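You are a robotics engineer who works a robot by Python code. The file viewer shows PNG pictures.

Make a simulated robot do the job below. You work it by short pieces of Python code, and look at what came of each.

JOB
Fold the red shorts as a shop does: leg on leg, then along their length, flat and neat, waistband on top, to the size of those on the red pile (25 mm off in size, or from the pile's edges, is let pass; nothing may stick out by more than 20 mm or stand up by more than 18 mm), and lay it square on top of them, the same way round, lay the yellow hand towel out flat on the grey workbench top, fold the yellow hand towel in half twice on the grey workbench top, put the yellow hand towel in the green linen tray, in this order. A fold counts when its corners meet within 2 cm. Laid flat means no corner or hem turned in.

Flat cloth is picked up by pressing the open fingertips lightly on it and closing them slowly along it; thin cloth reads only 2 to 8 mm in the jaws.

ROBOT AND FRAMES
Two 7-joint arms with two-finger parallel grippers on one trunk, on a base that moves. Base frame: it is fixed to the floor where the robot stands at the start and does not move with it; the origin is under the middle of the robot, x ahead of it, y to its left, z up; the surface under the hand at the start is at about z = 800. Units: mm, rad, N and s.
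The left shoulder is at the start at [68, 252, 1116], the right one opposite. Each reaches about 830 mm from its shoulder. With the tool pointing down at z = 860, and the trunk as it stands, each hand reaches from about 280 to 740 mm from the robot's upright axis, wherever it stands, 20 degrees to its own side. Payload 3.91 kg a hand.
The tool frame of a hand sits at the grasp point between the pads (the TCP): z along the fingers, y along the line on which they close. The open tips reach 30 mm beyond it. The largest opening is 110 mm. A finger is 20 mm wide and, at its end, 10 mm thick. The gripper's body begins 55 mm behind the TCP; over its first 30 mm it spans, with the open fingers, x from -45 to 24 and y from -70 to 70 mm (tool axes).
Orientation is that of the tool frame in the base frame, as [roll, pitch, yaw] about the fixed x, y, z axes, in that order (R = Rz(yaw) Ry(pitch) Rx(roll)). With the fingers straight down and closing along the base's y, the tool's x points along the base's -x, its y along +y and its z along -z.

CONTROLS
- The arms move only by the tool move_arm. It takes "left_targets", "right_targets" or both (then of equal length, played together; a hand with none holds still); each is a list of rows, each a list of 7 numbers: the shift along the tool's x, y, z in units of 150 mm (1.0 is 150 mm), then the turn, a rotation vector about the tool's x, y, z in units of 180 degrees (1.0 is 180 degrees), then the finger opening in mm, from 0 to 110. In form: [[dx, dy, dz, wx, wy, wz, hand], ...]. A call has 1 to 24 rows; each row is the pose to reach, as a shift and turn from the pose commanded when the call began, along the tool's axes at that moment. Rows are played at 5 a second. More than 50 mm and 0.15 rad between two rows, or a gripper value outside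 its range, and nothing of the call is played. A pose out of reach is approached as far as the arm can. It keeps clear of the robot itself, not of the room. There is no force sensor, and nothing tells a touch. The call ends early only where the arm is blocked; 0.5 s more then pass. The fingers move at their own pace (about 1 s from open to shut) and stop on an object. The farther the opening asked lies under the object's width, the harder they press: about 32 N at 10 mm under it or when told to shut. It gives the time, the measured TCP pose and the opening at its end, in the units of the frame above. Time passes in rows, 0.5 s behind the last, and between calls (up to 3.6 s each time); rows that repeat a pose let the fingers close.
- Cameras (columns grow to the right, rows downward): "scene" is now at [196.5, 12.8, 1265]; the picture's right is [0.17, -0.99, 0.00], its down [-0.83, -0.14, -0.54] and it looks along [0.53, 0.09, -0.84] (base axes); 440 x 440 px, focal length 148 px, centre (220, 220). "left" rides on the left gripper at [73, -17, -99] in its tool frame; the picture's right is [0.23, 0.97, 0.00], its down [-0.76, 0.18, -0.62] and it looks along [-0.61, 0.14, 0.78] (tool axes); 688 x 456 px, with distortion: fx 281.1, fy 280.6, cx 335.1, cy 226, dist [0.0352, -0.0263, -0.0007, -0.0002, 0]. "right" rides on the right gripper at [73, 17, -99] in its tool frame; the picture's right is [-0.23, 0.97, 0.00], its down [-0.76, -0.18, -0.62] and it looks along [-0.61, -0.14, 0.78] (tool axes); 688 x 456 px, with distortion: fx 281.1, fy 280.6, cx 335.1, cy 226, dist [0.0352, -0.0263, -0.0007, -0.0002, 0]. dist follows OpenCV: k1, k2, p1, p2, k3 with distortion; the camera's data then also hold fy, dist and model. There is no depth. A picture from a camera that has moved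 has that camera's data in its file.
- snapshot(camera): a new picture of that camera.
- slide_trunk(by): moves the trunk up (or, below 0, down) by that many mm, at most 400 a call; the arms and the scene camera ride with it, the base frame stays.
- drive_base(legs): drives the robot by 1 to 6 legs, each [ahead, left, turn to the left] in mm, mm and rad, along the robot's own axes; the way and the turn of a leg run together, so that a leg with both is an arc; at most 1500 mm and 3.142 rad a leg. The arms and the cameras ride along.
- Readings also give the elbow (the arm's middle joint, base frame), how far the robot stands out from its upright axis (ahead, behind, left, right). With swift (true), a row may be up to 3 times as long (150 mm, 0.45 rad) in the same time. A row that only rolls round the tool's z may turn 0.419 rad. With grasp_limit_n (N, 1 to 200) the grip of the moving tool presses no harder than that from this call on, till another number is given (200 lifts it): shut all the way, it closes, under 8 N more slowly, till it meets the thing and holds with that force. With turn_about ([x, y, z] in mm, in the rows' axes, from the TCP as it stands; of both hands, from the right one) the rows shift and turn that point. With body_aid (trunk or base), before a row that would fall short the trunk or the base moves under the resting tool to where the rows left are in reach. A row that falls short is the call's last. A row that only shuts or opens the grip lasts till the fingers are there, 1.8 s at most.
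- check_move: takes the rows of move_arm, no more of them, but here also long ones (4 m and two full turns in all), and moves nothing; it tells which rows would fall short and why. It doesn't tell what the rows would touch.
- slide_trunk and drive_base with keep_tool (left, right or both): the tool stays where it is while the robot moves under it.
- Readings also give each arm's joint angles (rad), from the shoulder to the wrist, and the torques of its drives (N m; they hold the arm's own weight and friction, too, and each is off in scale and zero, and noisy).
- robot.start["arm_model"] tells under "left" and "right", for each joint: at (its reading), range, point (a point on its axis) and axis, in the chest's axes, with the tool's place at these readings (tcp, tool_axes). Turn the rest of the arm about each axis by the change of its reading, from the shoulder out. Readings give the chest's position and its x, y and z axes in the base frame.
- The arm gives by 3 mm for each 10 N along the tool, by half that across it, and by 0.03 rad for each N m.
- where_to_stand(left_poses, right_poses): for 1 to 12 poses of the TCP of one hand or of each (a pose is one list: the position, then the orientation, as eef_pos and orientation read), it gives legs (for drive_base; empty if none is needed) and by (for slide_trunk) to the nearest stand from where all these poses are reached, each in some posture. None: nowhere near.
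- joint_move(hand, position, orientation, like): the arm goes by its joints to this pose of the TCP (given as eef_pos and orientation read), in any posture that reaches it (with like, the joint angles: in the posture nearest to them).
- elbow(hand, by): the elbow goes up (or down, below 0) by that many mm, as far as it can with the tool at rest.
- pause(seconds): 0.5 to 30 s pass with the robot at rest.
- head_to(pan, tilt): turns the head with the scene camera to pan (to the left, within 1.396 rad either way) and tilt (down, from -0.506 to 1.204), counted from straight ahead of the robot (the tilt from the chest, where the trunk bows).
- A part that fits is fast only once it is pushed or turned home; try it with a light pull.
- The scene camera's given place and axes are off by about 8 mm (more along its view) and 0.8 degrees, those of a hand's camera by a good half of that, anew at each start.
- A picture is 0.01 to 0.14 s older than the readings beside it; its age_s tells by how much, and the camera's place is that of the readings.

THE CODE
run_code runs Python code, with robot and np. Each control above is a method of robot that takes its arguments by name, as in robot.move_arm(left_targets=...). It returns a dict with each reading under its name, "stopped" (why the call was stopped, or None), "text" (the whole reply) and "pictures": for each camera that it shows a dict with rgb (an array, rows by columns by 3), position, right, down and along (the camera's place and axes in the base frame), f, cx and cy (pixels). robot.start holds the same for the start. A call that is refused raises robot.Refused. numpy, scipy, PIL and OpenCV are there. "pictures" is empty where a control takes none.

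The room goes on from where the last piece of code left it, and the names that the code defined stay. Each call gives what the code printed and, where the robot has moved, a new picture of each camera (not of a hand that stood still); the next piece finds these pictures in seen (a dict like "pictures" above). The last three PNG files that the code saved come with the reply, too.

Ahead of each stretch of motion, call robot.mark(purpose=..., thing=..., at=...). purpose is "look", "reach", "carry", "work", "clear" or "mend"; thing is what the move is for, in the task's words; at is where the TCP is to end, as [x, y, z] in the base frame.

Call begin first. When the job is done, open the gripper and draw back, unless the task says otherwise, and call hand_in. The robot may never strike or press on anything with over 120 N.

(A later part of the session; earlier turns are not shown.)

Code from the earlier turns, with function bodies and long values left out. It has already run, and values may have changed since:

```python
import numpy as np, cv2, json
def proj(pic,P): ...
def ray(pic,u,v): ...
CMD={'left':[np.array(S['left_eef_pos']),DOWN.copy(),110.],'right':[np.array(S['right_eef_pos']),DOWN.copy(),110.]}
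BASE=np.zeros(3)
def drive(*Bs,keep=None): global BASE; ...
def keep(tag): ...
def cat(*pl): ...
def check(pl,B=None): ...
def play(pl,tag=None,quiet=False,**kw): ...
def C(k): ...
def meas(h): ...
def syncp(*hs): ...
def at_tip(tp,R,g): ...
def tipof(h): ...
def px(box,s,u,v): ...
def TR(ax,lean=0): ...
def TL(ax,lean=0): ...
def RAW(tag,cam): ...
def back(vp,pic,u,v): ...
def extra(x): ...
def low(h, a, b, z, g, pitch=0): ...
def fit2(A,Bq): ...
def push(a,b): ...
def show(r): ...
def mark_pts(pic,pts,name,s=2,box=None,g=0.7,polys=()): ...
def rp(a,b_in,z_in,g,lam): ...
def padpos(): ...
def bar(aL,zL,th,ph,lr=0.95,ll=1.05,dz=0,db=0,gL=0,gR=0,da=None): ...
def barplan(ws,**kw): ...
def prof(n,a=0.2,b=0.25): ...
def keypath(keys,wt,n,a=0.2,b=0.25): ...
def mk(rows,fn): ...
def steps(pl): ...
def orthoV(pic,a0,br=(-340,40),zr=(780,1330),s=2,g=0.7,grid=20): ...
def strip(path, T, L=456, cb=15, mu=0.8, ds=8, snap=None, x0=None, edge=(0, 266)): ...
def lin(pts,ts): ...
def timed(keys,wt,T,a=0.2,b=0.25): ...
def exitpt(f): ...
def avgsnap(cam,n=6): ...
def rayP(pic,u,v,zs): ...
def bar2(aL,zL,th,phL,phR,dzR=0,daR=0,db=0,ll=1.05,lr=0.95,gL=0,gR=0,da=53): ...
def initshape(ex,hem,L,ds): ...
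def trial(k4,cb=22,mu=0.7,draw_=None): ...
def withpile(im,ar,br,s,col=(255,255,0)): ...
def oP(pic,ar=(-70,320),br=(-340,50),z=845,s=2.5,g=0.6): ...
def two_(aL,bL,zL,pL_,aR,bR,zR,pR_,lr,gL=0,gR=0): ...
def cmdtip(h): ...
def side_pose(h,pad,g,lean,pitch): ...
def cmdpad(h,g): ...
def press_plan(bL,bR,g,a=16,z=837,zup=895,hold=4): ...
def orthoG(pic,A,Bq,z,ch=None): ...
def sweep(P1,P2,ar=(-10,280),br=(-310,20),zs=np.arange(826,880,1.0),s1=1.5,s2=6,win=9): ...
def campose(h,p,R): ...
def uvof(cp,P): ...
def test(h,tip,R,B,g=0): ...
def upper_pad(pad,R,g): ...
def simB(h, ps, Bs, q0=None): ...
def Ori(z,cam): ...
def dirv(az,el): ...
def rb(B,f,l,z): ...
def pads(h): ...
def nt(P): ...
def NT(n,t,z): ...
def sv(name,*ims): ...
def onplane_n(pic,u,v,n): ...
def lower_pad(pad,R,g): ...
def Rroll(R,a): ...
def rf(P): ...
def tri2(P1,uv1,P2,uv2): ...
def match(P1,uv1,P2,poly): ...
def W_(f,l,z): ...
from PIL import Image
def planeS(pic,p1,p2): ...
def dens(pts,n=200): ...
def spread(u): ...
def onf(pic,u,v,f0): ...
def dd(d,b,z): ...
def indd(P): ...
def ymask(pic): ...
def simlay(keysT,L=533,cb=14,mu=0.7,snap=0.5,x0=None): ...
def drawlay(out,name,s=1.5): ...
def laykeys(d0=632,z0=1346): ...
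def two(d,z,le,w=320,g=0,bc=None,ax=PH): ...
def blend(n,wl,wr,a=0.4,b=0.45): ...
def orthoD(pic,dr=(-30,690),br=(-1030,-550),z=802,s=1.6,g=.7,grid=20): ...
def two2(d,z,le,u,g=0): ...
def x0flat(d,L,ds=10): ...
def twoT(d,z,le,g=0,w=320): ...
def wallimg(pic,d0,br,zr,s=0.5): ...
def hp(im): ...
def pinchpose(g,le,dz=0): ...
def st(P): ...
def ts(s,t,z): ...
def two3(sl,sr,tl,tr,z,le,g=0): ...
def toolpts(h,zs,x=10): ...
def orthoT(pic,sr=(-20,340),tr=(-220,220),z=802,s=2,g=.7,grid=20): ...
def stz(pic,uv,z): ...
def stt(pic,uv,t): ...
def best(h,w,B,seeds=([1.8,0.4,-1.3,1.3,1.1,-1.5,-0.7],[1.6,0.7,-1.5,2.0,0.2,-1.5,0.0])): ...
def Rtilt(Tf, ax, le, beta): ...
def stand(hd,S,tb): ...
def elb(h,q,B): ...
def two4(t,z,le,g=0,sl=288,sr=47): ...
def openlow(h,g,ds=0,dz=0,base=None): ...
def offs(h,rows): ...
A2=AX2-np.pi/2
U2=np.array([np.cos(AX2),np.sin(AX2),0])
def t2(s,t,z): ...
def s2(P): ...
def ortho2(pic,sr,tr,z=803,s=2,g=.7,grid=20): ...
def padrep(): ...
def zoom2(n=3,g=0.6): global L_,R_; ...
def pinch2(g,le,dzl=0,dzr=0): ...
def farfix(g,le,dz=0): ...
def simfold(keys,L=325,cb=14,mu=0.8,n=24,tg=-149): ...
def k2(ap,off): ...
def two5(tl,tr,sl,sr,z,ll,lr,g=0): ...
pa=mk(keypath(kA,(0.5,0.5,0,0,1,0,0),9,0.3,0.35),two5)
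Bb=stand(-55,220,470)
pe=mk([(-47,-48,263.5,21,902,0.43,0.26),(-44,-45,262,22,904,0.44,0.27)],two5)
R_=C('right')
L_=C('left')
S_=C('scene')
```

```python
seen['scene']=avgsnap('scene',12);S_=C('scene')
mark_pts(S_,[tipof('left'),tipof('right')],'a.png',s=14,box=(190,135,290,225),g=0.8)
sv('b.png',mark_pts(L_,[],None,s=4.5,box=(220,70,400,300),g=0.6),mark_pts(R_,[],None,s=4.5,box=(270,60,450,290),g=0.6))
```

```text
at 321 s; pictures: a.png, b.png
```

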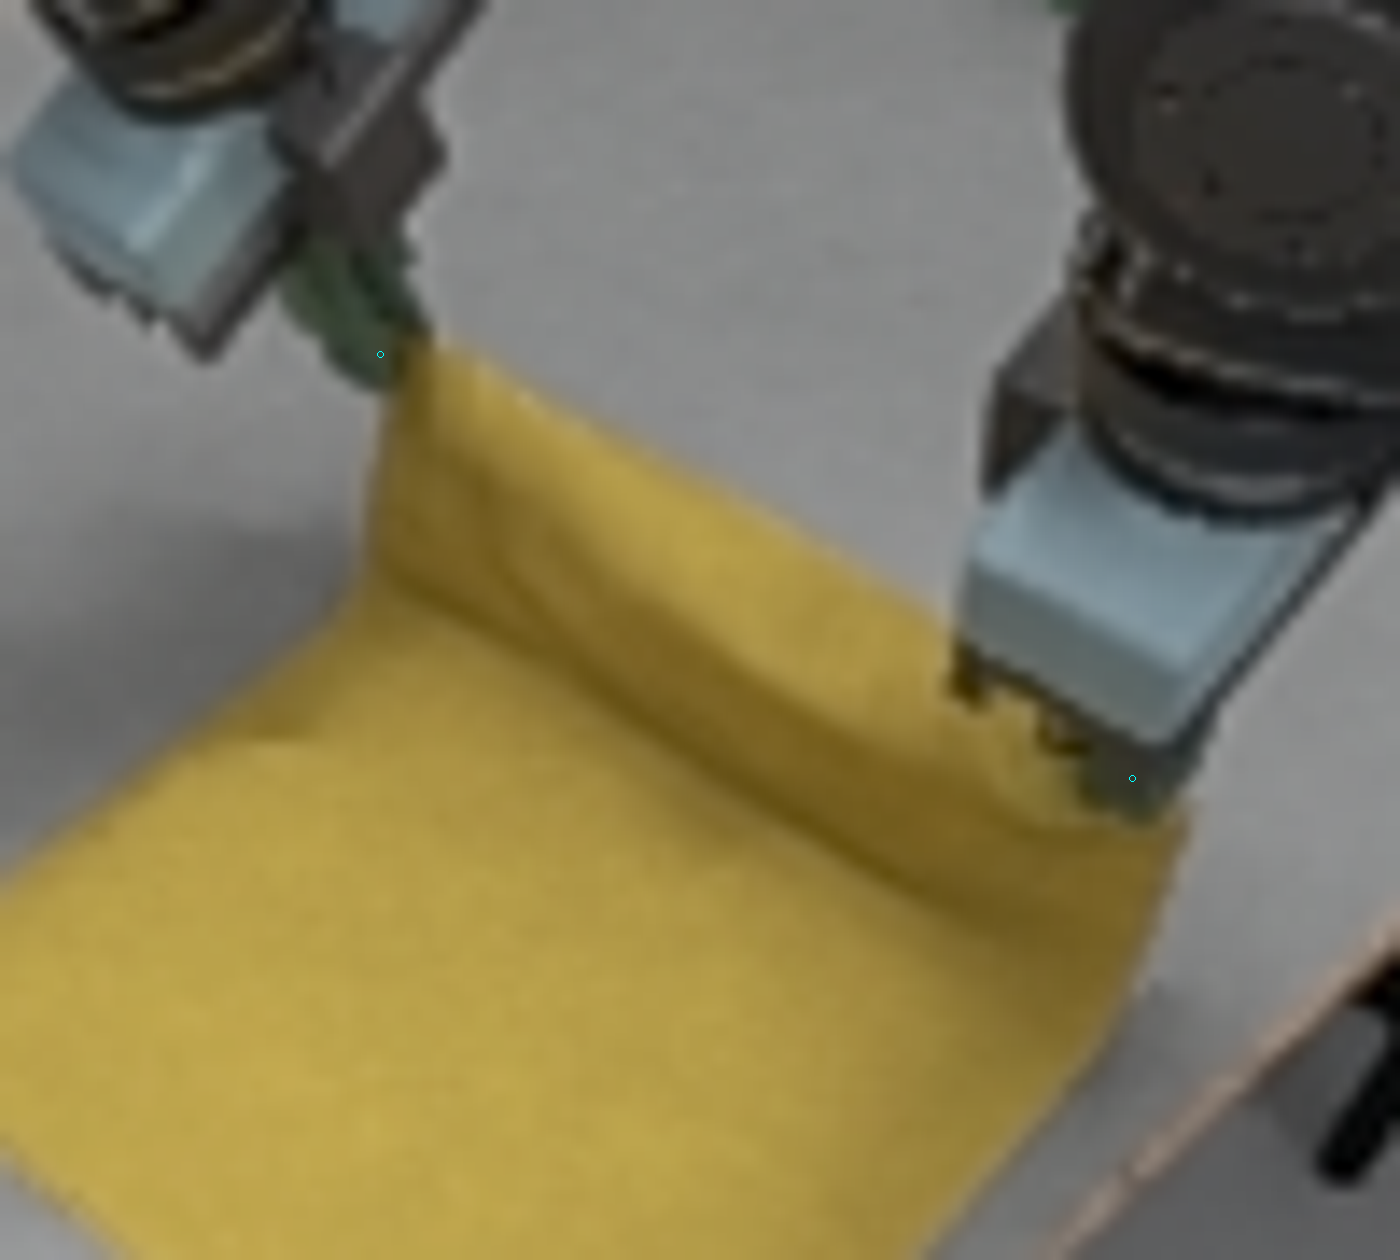

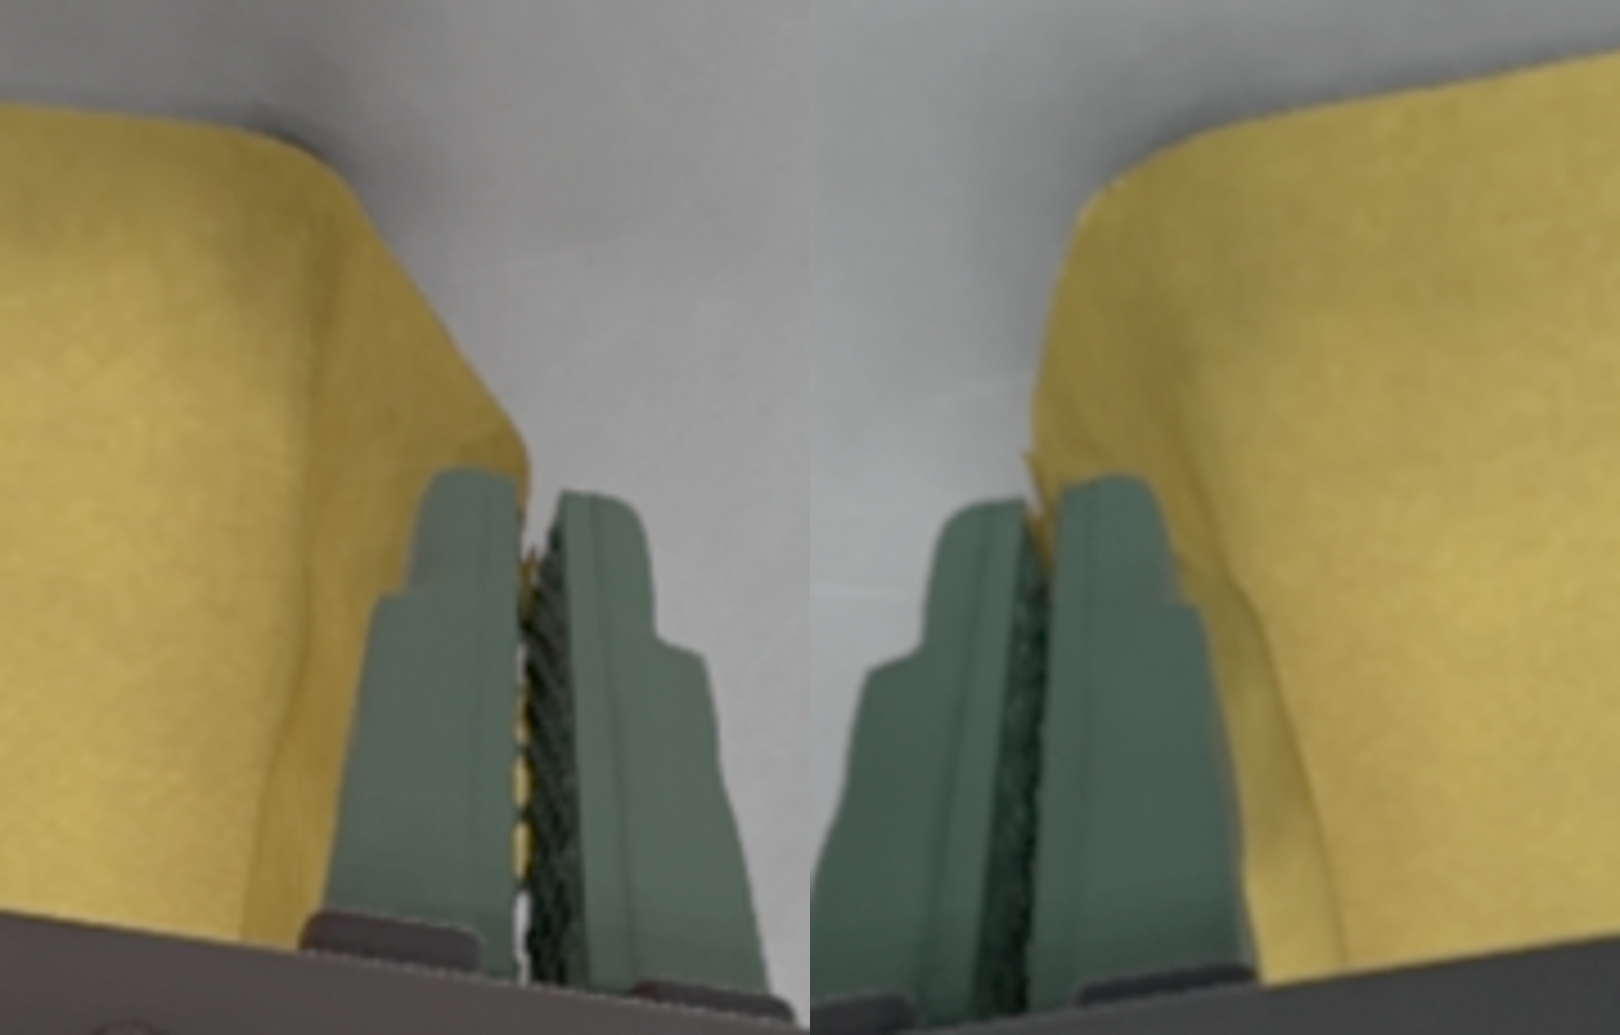

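```python
l0=s2(CMD['left'][0]+30*CMD['left'][1][:,2]);r0=s2(CMD['right'][0]+30*CMD['right'][1][:,2]);print(l0,r0)
kB=[(l0[1],r0[1],l0[0],r0[0],904,0.44,0.27),(8,6,267,16.5,916,0.55,0.35),(58,55,271,16.5,902,0.62,0.42),(102,99,272,16.5,858,0.68,0.47),(128,125,272,16.5,832,0.72,0.5)]
pb=mk(keypath(kB,(0.5,0.5,0,0,1,0,0),13,0.25,0.35),two5);steps(pb);check(pb)
robot.mark(purpose='work',thing='yellow hand towel',at=[float(x) for x in pb['left'][-1][0]])
r=play(pb);padrep()
for c in ['right','left','scene']:
    seen[c]=avgsnap(c,6)
keep('f2end')
R_=C('right');L_=C('left');S_=C('scene')
Image.fromarray(ortho2(S_,(-30,310),(-70,210),z=808,s=2.6)).save('a.png')
```

```text
[260.4 -44.5 903.3] [ 16.4 -46.4 904.5]
left rows 13 max step 24.2 mm 0.041 rad
right rows 13 max step 23.7 mm 0.032 rad
rows 13 | every row is in reach
t 324.3 stopped None
left pos [ 571.6 -134.5  856.6] err [-0.8 -1.1  2. ] gap 4.0 q [1.61, 1.05, -1.43, 2.04, 0.87, -0.82, -0.97]
right pos [ 322.3 -189.7  860.5] err [-0.3 -1.9  2.2] gap 2.4 q [2.02, 0.06, -1.84, 1.95, 1.13, -1.72, 0.92]
left [[271.2, 125.5, 835.4], [271.2, 128.6, 832.7]] [  2.8 -13.   -0.3] [ 0.   -0.01 -0.  ]
right [[16.0, 122.2, 834.7], [16.0, 124.3, 833.5]] [-0.9  2.3  6.9] [0.01 0.   0.01]
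at 324 s; pictures: scene, right, left, a.png
```

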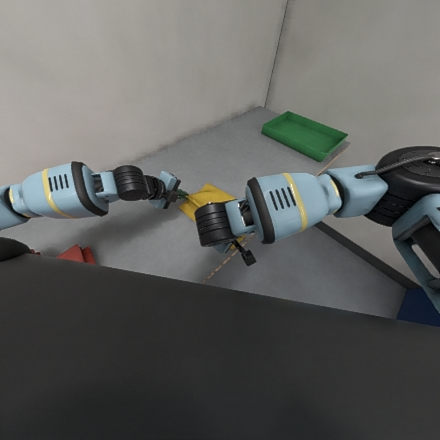

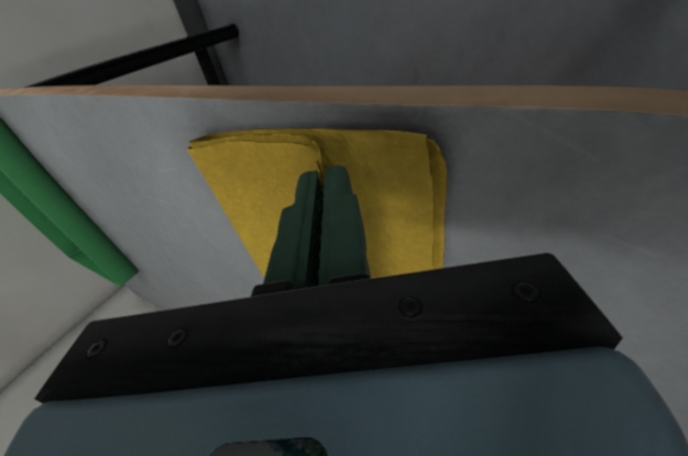

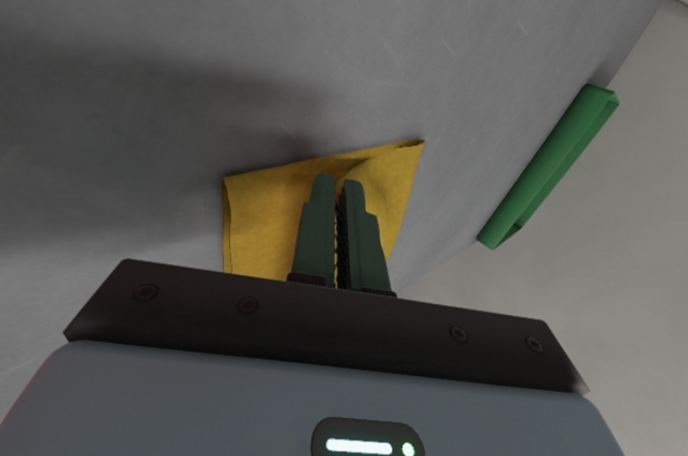

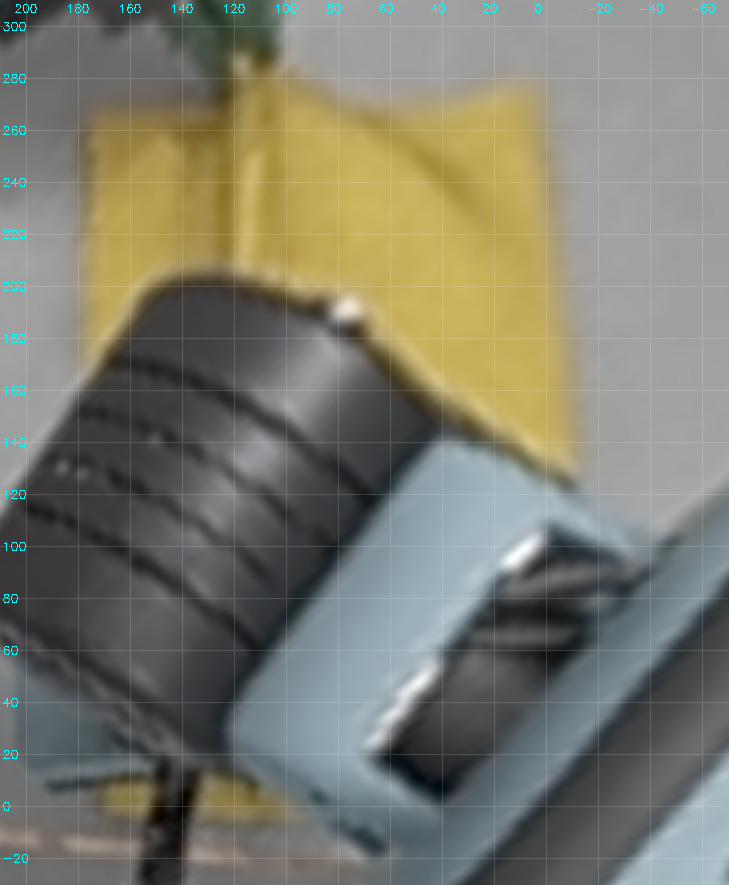

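```python
bl=(210,120,440,290);br_=(175,110,460,285)
mark_pts(L_,[],'a.png',s=6,box=bl,g=0.6);mark_pts(R_,[],'b.png',s=5.5,box=br_,g=0.6)
sv('c.png',ortho2(L_,(190,310),(-40,200),z=805,s=3.3,grid=10),ortho2(R_,(-30,90),(-40,200),z=805,s=3.3,grid=10))
print(s2(L_['position']),s2(R_['position']))
```

```text
[351.  226.  918.9] [-57.4 203.1 938. ]
at 324 s; pictures: a.png, b.png, c.png
```

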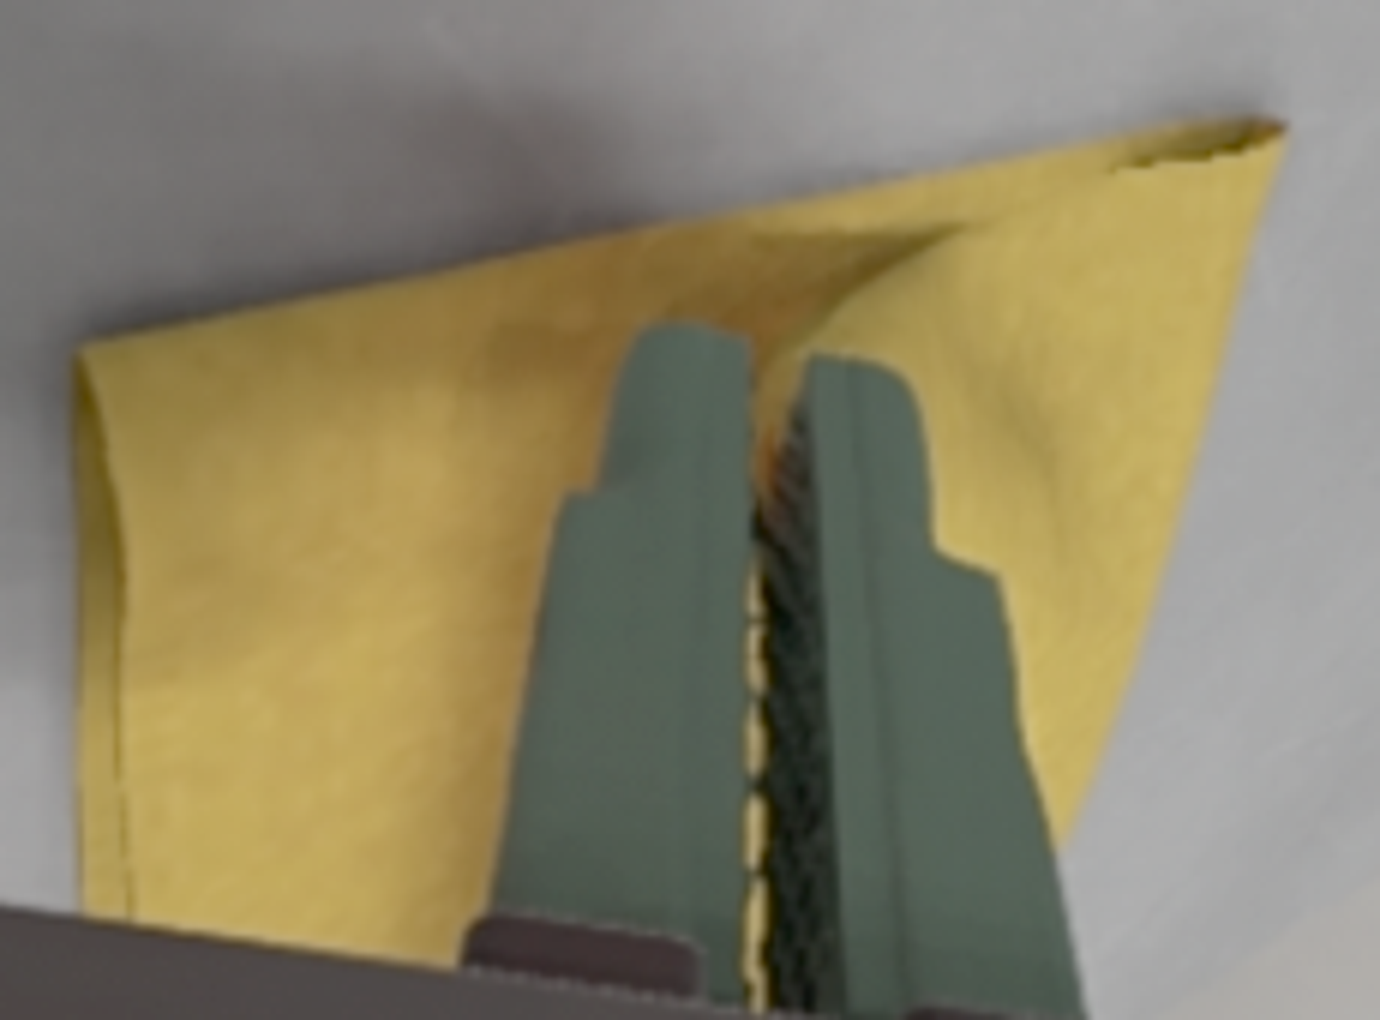

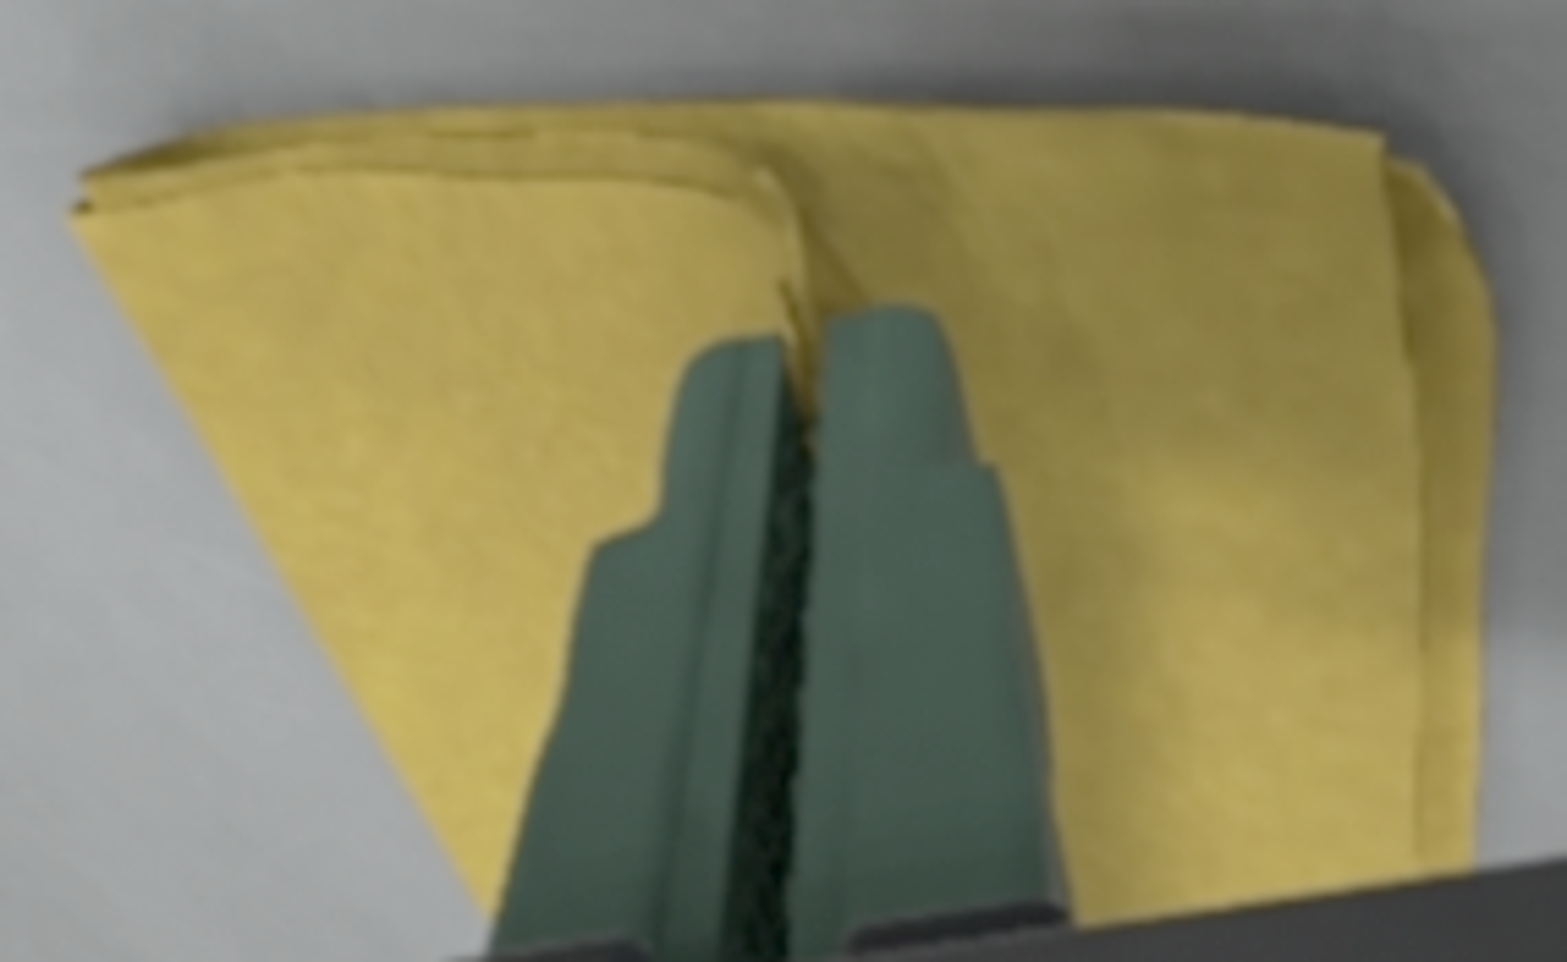

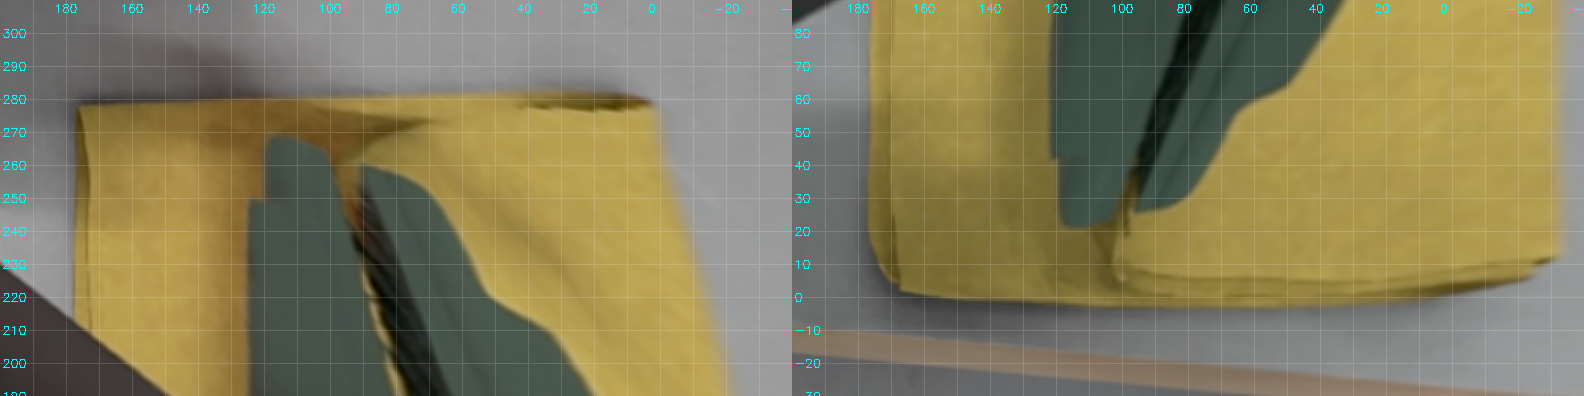

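```python
def on_s(pic,uv,s):
    d=ray(pic,*uv);return s2(pic['position']+d*((t2(s,0,0)-pic['position'])@U2)/(d@U2))
outer=[(72,213),(200,185),(320,170),(500,178),(650,182),(740,195),(785,230),(797,290)]
inner=[(85,180),(220,148),(400,138),(620,130),(720,145),(775,175),(800,240),(808,300)]
for nm,E,ss in(('outer',outer,(2,4)),('inner',inner,(-1,1))):
    for s_ in ss: print(nm,s_,[on_s(R_,px(br_,5.5,*uv),s_)[1:].tolist() for uv in E])
print('flap corner',[on_s(R_,px(br_,5.5,782,283),s_).tolist() for s_ in(1,3,5)])
p,R,g=meas('right');print('tip outer corner',s2(p+R@[10,0,30]),(proj(R_,p+R@[10,0,30])+.5-br_[:2])*5.5)
print('D',[on_s(R_,px(br_,5.5,1385,133),s_).tolist() for s_ in(-3,-1,1)],'A',[on_s(R_,px(br_,5.5,1425,168),s_).tolist() for s_ in(1,3,5)])
E=[(1288,128),(1200,158),(1100,175),(970,228),(900,265),(830,310),(775,370),(760,420)]
for s_ in(279,276,272): print('far',s_,[on_s(L_,px(bl,6,*uv),s_)[1:].tolist() for uv in E])
```

```text
outer 2 [[2.1, 823.8], [18.6, 815.4], [36.9, 811.0], [69.3, 813.1], [92.0, 814.0], [105.8, 817.0], [115.7, 824.2], [123.8, 835.4]]
outer 4 [[-4.7, 819.9], [12.3, 811.3], [31.3, 806.7], [64.8, 808.9], [88.2, 809.9], [102.5, 812.9], [112.8, 820.4], [121.1, 832.0]]
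inner -1 [[3.2, 820.4], [19.9, 811.0], [50.7, 808.7], [84.3, 807.5], [100.9, 811.7], [112.2, 818.7], [122.9, 831.8], [129.8, 842.2]]
inner 1 [[-3.9, 816.2], [13.4, 806.5], [45.3, 804.1], [80.1, 802.8], [97.2, 807.2], [108.9, 814.5], [120.0, 828.1], [127.2, 838.7]]
flap corner [[1.0, 122.8, 836.0], [3.0, 120.1, 832.5], [5.0, 117.3, 829.0]]
tip outer corner [  6.  123.2 834.1] [810.13 321.97]
D [[-3.0, 170.5, 816.1], [-1.0, 169.3, 811.6], [1.0, 168.1, 807.1]] A [[1.0, 173.1, 813.9], [3.0, 172.1, 809.7], [5.0, 171.0, 805.4]]
far 279 [[1.9, 804.7], [28.2, 808.1], [49.3, 807.8], [79.9, 813.5], [95.4, 817.6], [110.3, 822.5], [123.8, 829.3], [131.0, 835.4]]
far 276 [[-7.5, 799.9], [20.0, 803.5], [42.0, 803.2], [73.9, 809.1], [90.0, 813.4], [105.5, 818.4], [119.6, 825.6], [127.0, 831.9]]
far 272 [[-19.9, 793.6], [9.0, 797.3], [32.2, 797.0], [65.7, 803.3], [82.7, 807.8], [99.1, 813.1], [113.9, 820.6], [121.8, 827.3]]
at 324 s; pictures: none, as the robot has not moved
```

```python
def two6(tl,zl,tr,zr,ll=0.72,lr=0.5,g=0): return at_tip(t2(273,tl,zl),TL(A2,ll),g),at_tip(t2(16,tr,zr),TR(A2,lr),g)
pm=mk([(128,836,124,840),(128,843,123.5,853),(128,848,124,861),(129,848,125,862)],two6)
robot.mark(purpose='work',thing='yellow hand towel',at=[float(x) for x in two6(136,823,137,823)[1][0]])
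r=play(pm,quiet=True);padrep()
for c in ['right','left']:
    seen[c]=avgsnap(c,4)
R_=C('right');L_=C('left')
mark_pts(R_,[],'b.png',s=5.5,box=(175,80,460,285),g=0.6)
sv('c.png',ortho2(L_,(190,310),(-40,200),z=805,s=3.3,grid=10),ortho2(R_,(-30,90),(-40,200),z=805,s=3.3,grid=10))
```

```text
left [[271.9, 126.0, 849.5], [271.9, 129.0, 846.9]] [  1.2 -14.6  -0.6] [ 0.   -0.01 -0.  ]
right [[16.5, 124.2, 863.3], [16.5, 126.3, 862.1]] [-2.8  2.6  7.7] [0.01 0.   0.01]
at 326 s; pictures: scene, right, left, b.png, c.png
```

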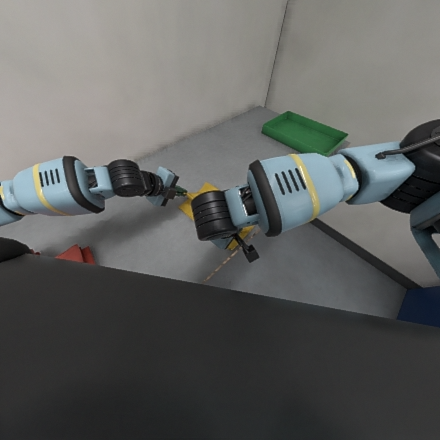

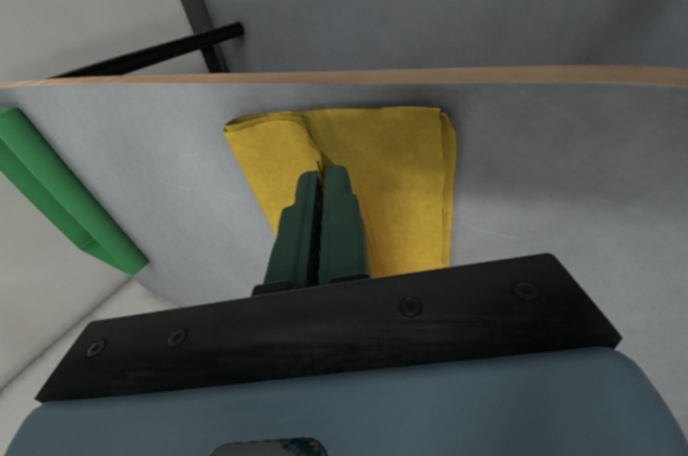

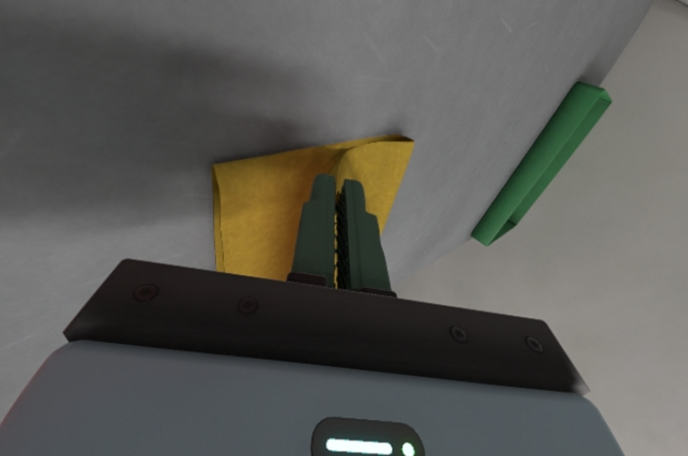

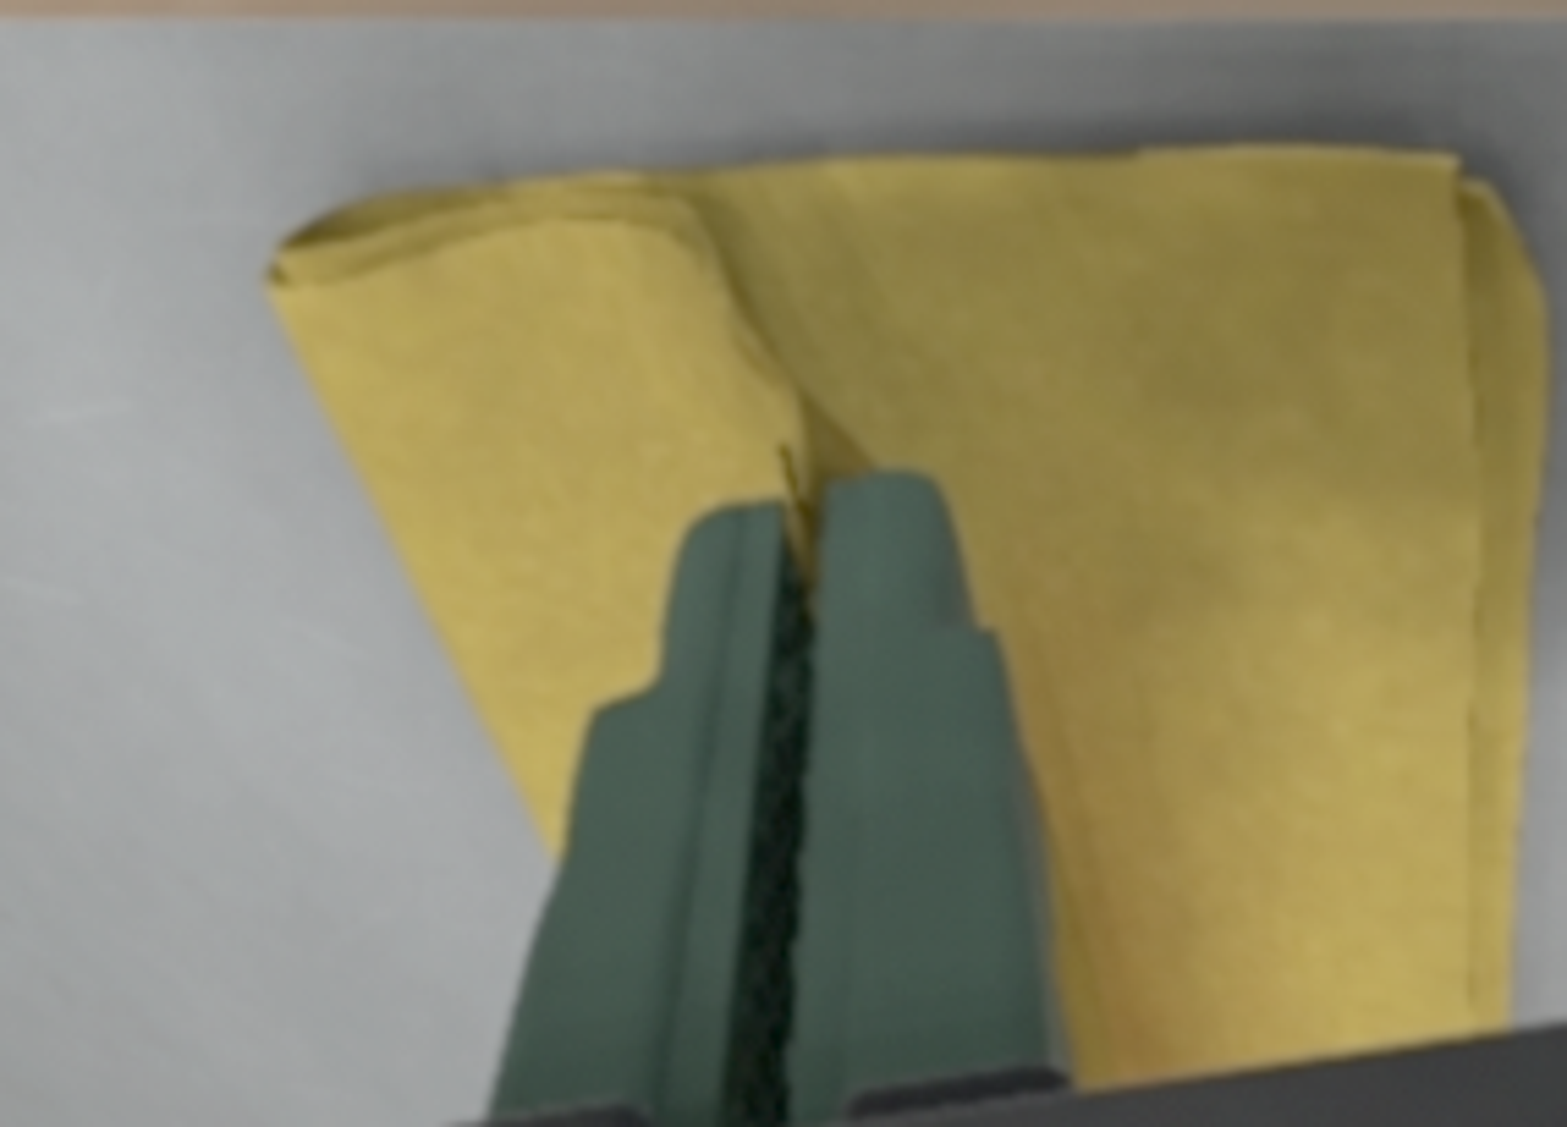

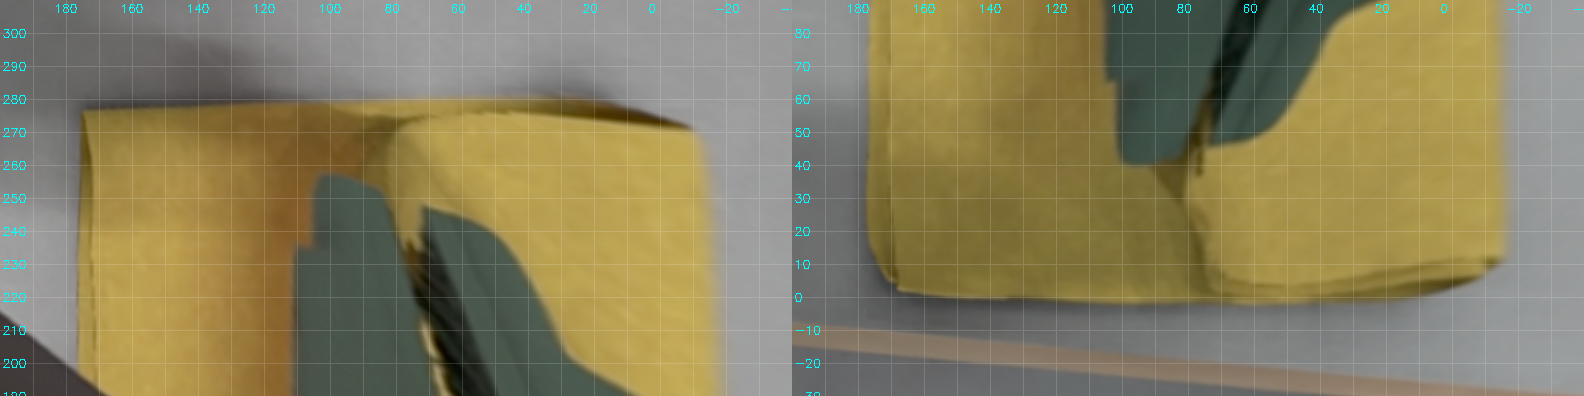

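```python
br2=(175,80,460,285)
outer=[(268,272),(283,286),(380,255),(480,228),(580,216),(660,228),(705,265),(740,335),(790,400),(800,470)]
inner=[(283,247),(380,222),(480,200),(580,190),(670,195),(705,240),(745,310),(800,400),(808,470)]
for nm,E,ss in(('outer',outer,(2,3.5)),('inner',inner,(0,1))):
    for s_ in ss:
        Q=np.array([on_s(R_,px(br2,5.5,*uv),s_)[1:] for uv in E]);print(nm,s_,Q.tolist())
print([on_s(L_,uv,s_).tolist() for uv in[(413.5,141)] for s_ in(281,279,277,275)])
mark_pts(L_,[],'a.png',s=6,box=(200,110,430,280),g=0.6)
```

```text
outer 2 [[12.2, 824.2], [20.4, 829.1], [30.0, 819.5], [41.6, 811.3], [57.4, 808.6], [74.6, 814.0], [89.4, 825.8], [105.9, 844.0], [120.3, 857.6], [128.7, 870.0]]
outer 3.5 [[7.3, 820.5], [15.7, 825.5], [25.5, 815.6], [37.4, 807.2], [53.6, 804.5], [71.2, 810.0], [86.4, 822.2], [103.3, 840.8], [118.1, 854.8], [126.8, 867.5]]
inner 0 [[12.9, 820.5], [24.9, 812.8], [38.5, 806.3], [55.4, 804.7], [73.1, 808.4], [88.6, 823.5], [106.2, 842.5], [124.2, 861.4], [132.1, 873.3]]
inner 1 [[9.5, 817.9], [21.7, 810.0], [35.6, 803.4], [52.7, 801.8], [70.7, 805.6], [86.5, 821.0], [104.5, 840.2], [122.8, 859.5], [130.8, 871.6]]
[[281.0, 20.0, 821.3], [279.0, 14.1, 818.1], [277.0, 8.3, 814.9], [275.0, 2.5, 811.6]]
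at 326 s; pictures: a.png
```

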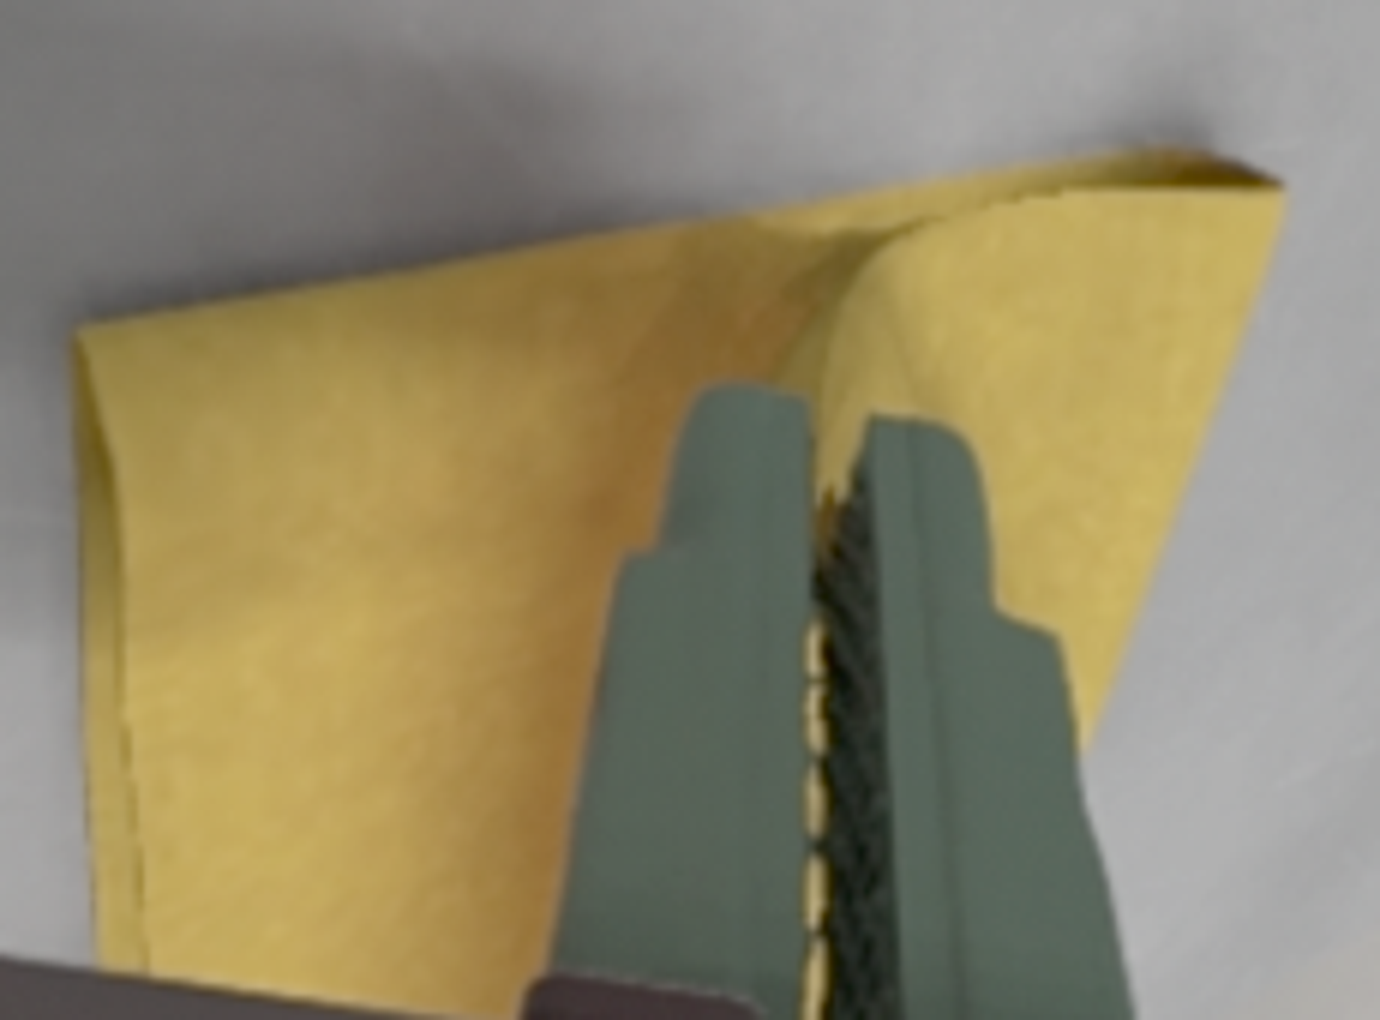

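```python
pm=mk([(130,845,128,856),(131,837,133,843),(132,828,137,830),(132,823,138.5,822)],two6)
def openlow2(w,g,dz=0):
    p,R,g0=w; y=R[:,1]*np.sign(R[:,1][2]); return (p+y*(g-3)/2+[0,0,dz],R,g)
po={h:[openlow2(pm[h][-1],g) for g in(9,18,27)] for h in pm}
pp_=cat(pm,po);steps(pp_)
r=play(pp_,quiet=True);padrep()
for c in ['right','left']:
    seen[c]=avgsnap(c,4)
R_=C('right');L_=C('left')
mark_pts(R_,[],'b.png',s=5.5,box=(155,90,440,285),g=0.6);mark_pts(L_,[],'a.png',s=6,box=(200,110,430,280),g=0.6)
sv('c.png',ortho2(L_,(190,310),(-40,200),z=805,s=3.3,grid=10),ortho2(R_,(-30,90),(-40,200),z=805,s=3.3,grid=10))
```

```text
left rows 7 max step 9.1 mm 0.000 rad
right rows 7 max step 13.9 mm 0.000 rad
left [[273.9, 112.6, 839.1], [274.2, 133.1, 820.9]] [  3.9 -11.3  -0.1] [-0.   -0.01 -0.  ]
right [[15.3, 116.3, 835.7], [15.1, 139.9, 822.9]] [-3.2  1.2  6.5] [0.01 0.   0.01]
at 328 s; pictures: scene, right, left, b.png, a.png, c.png
```

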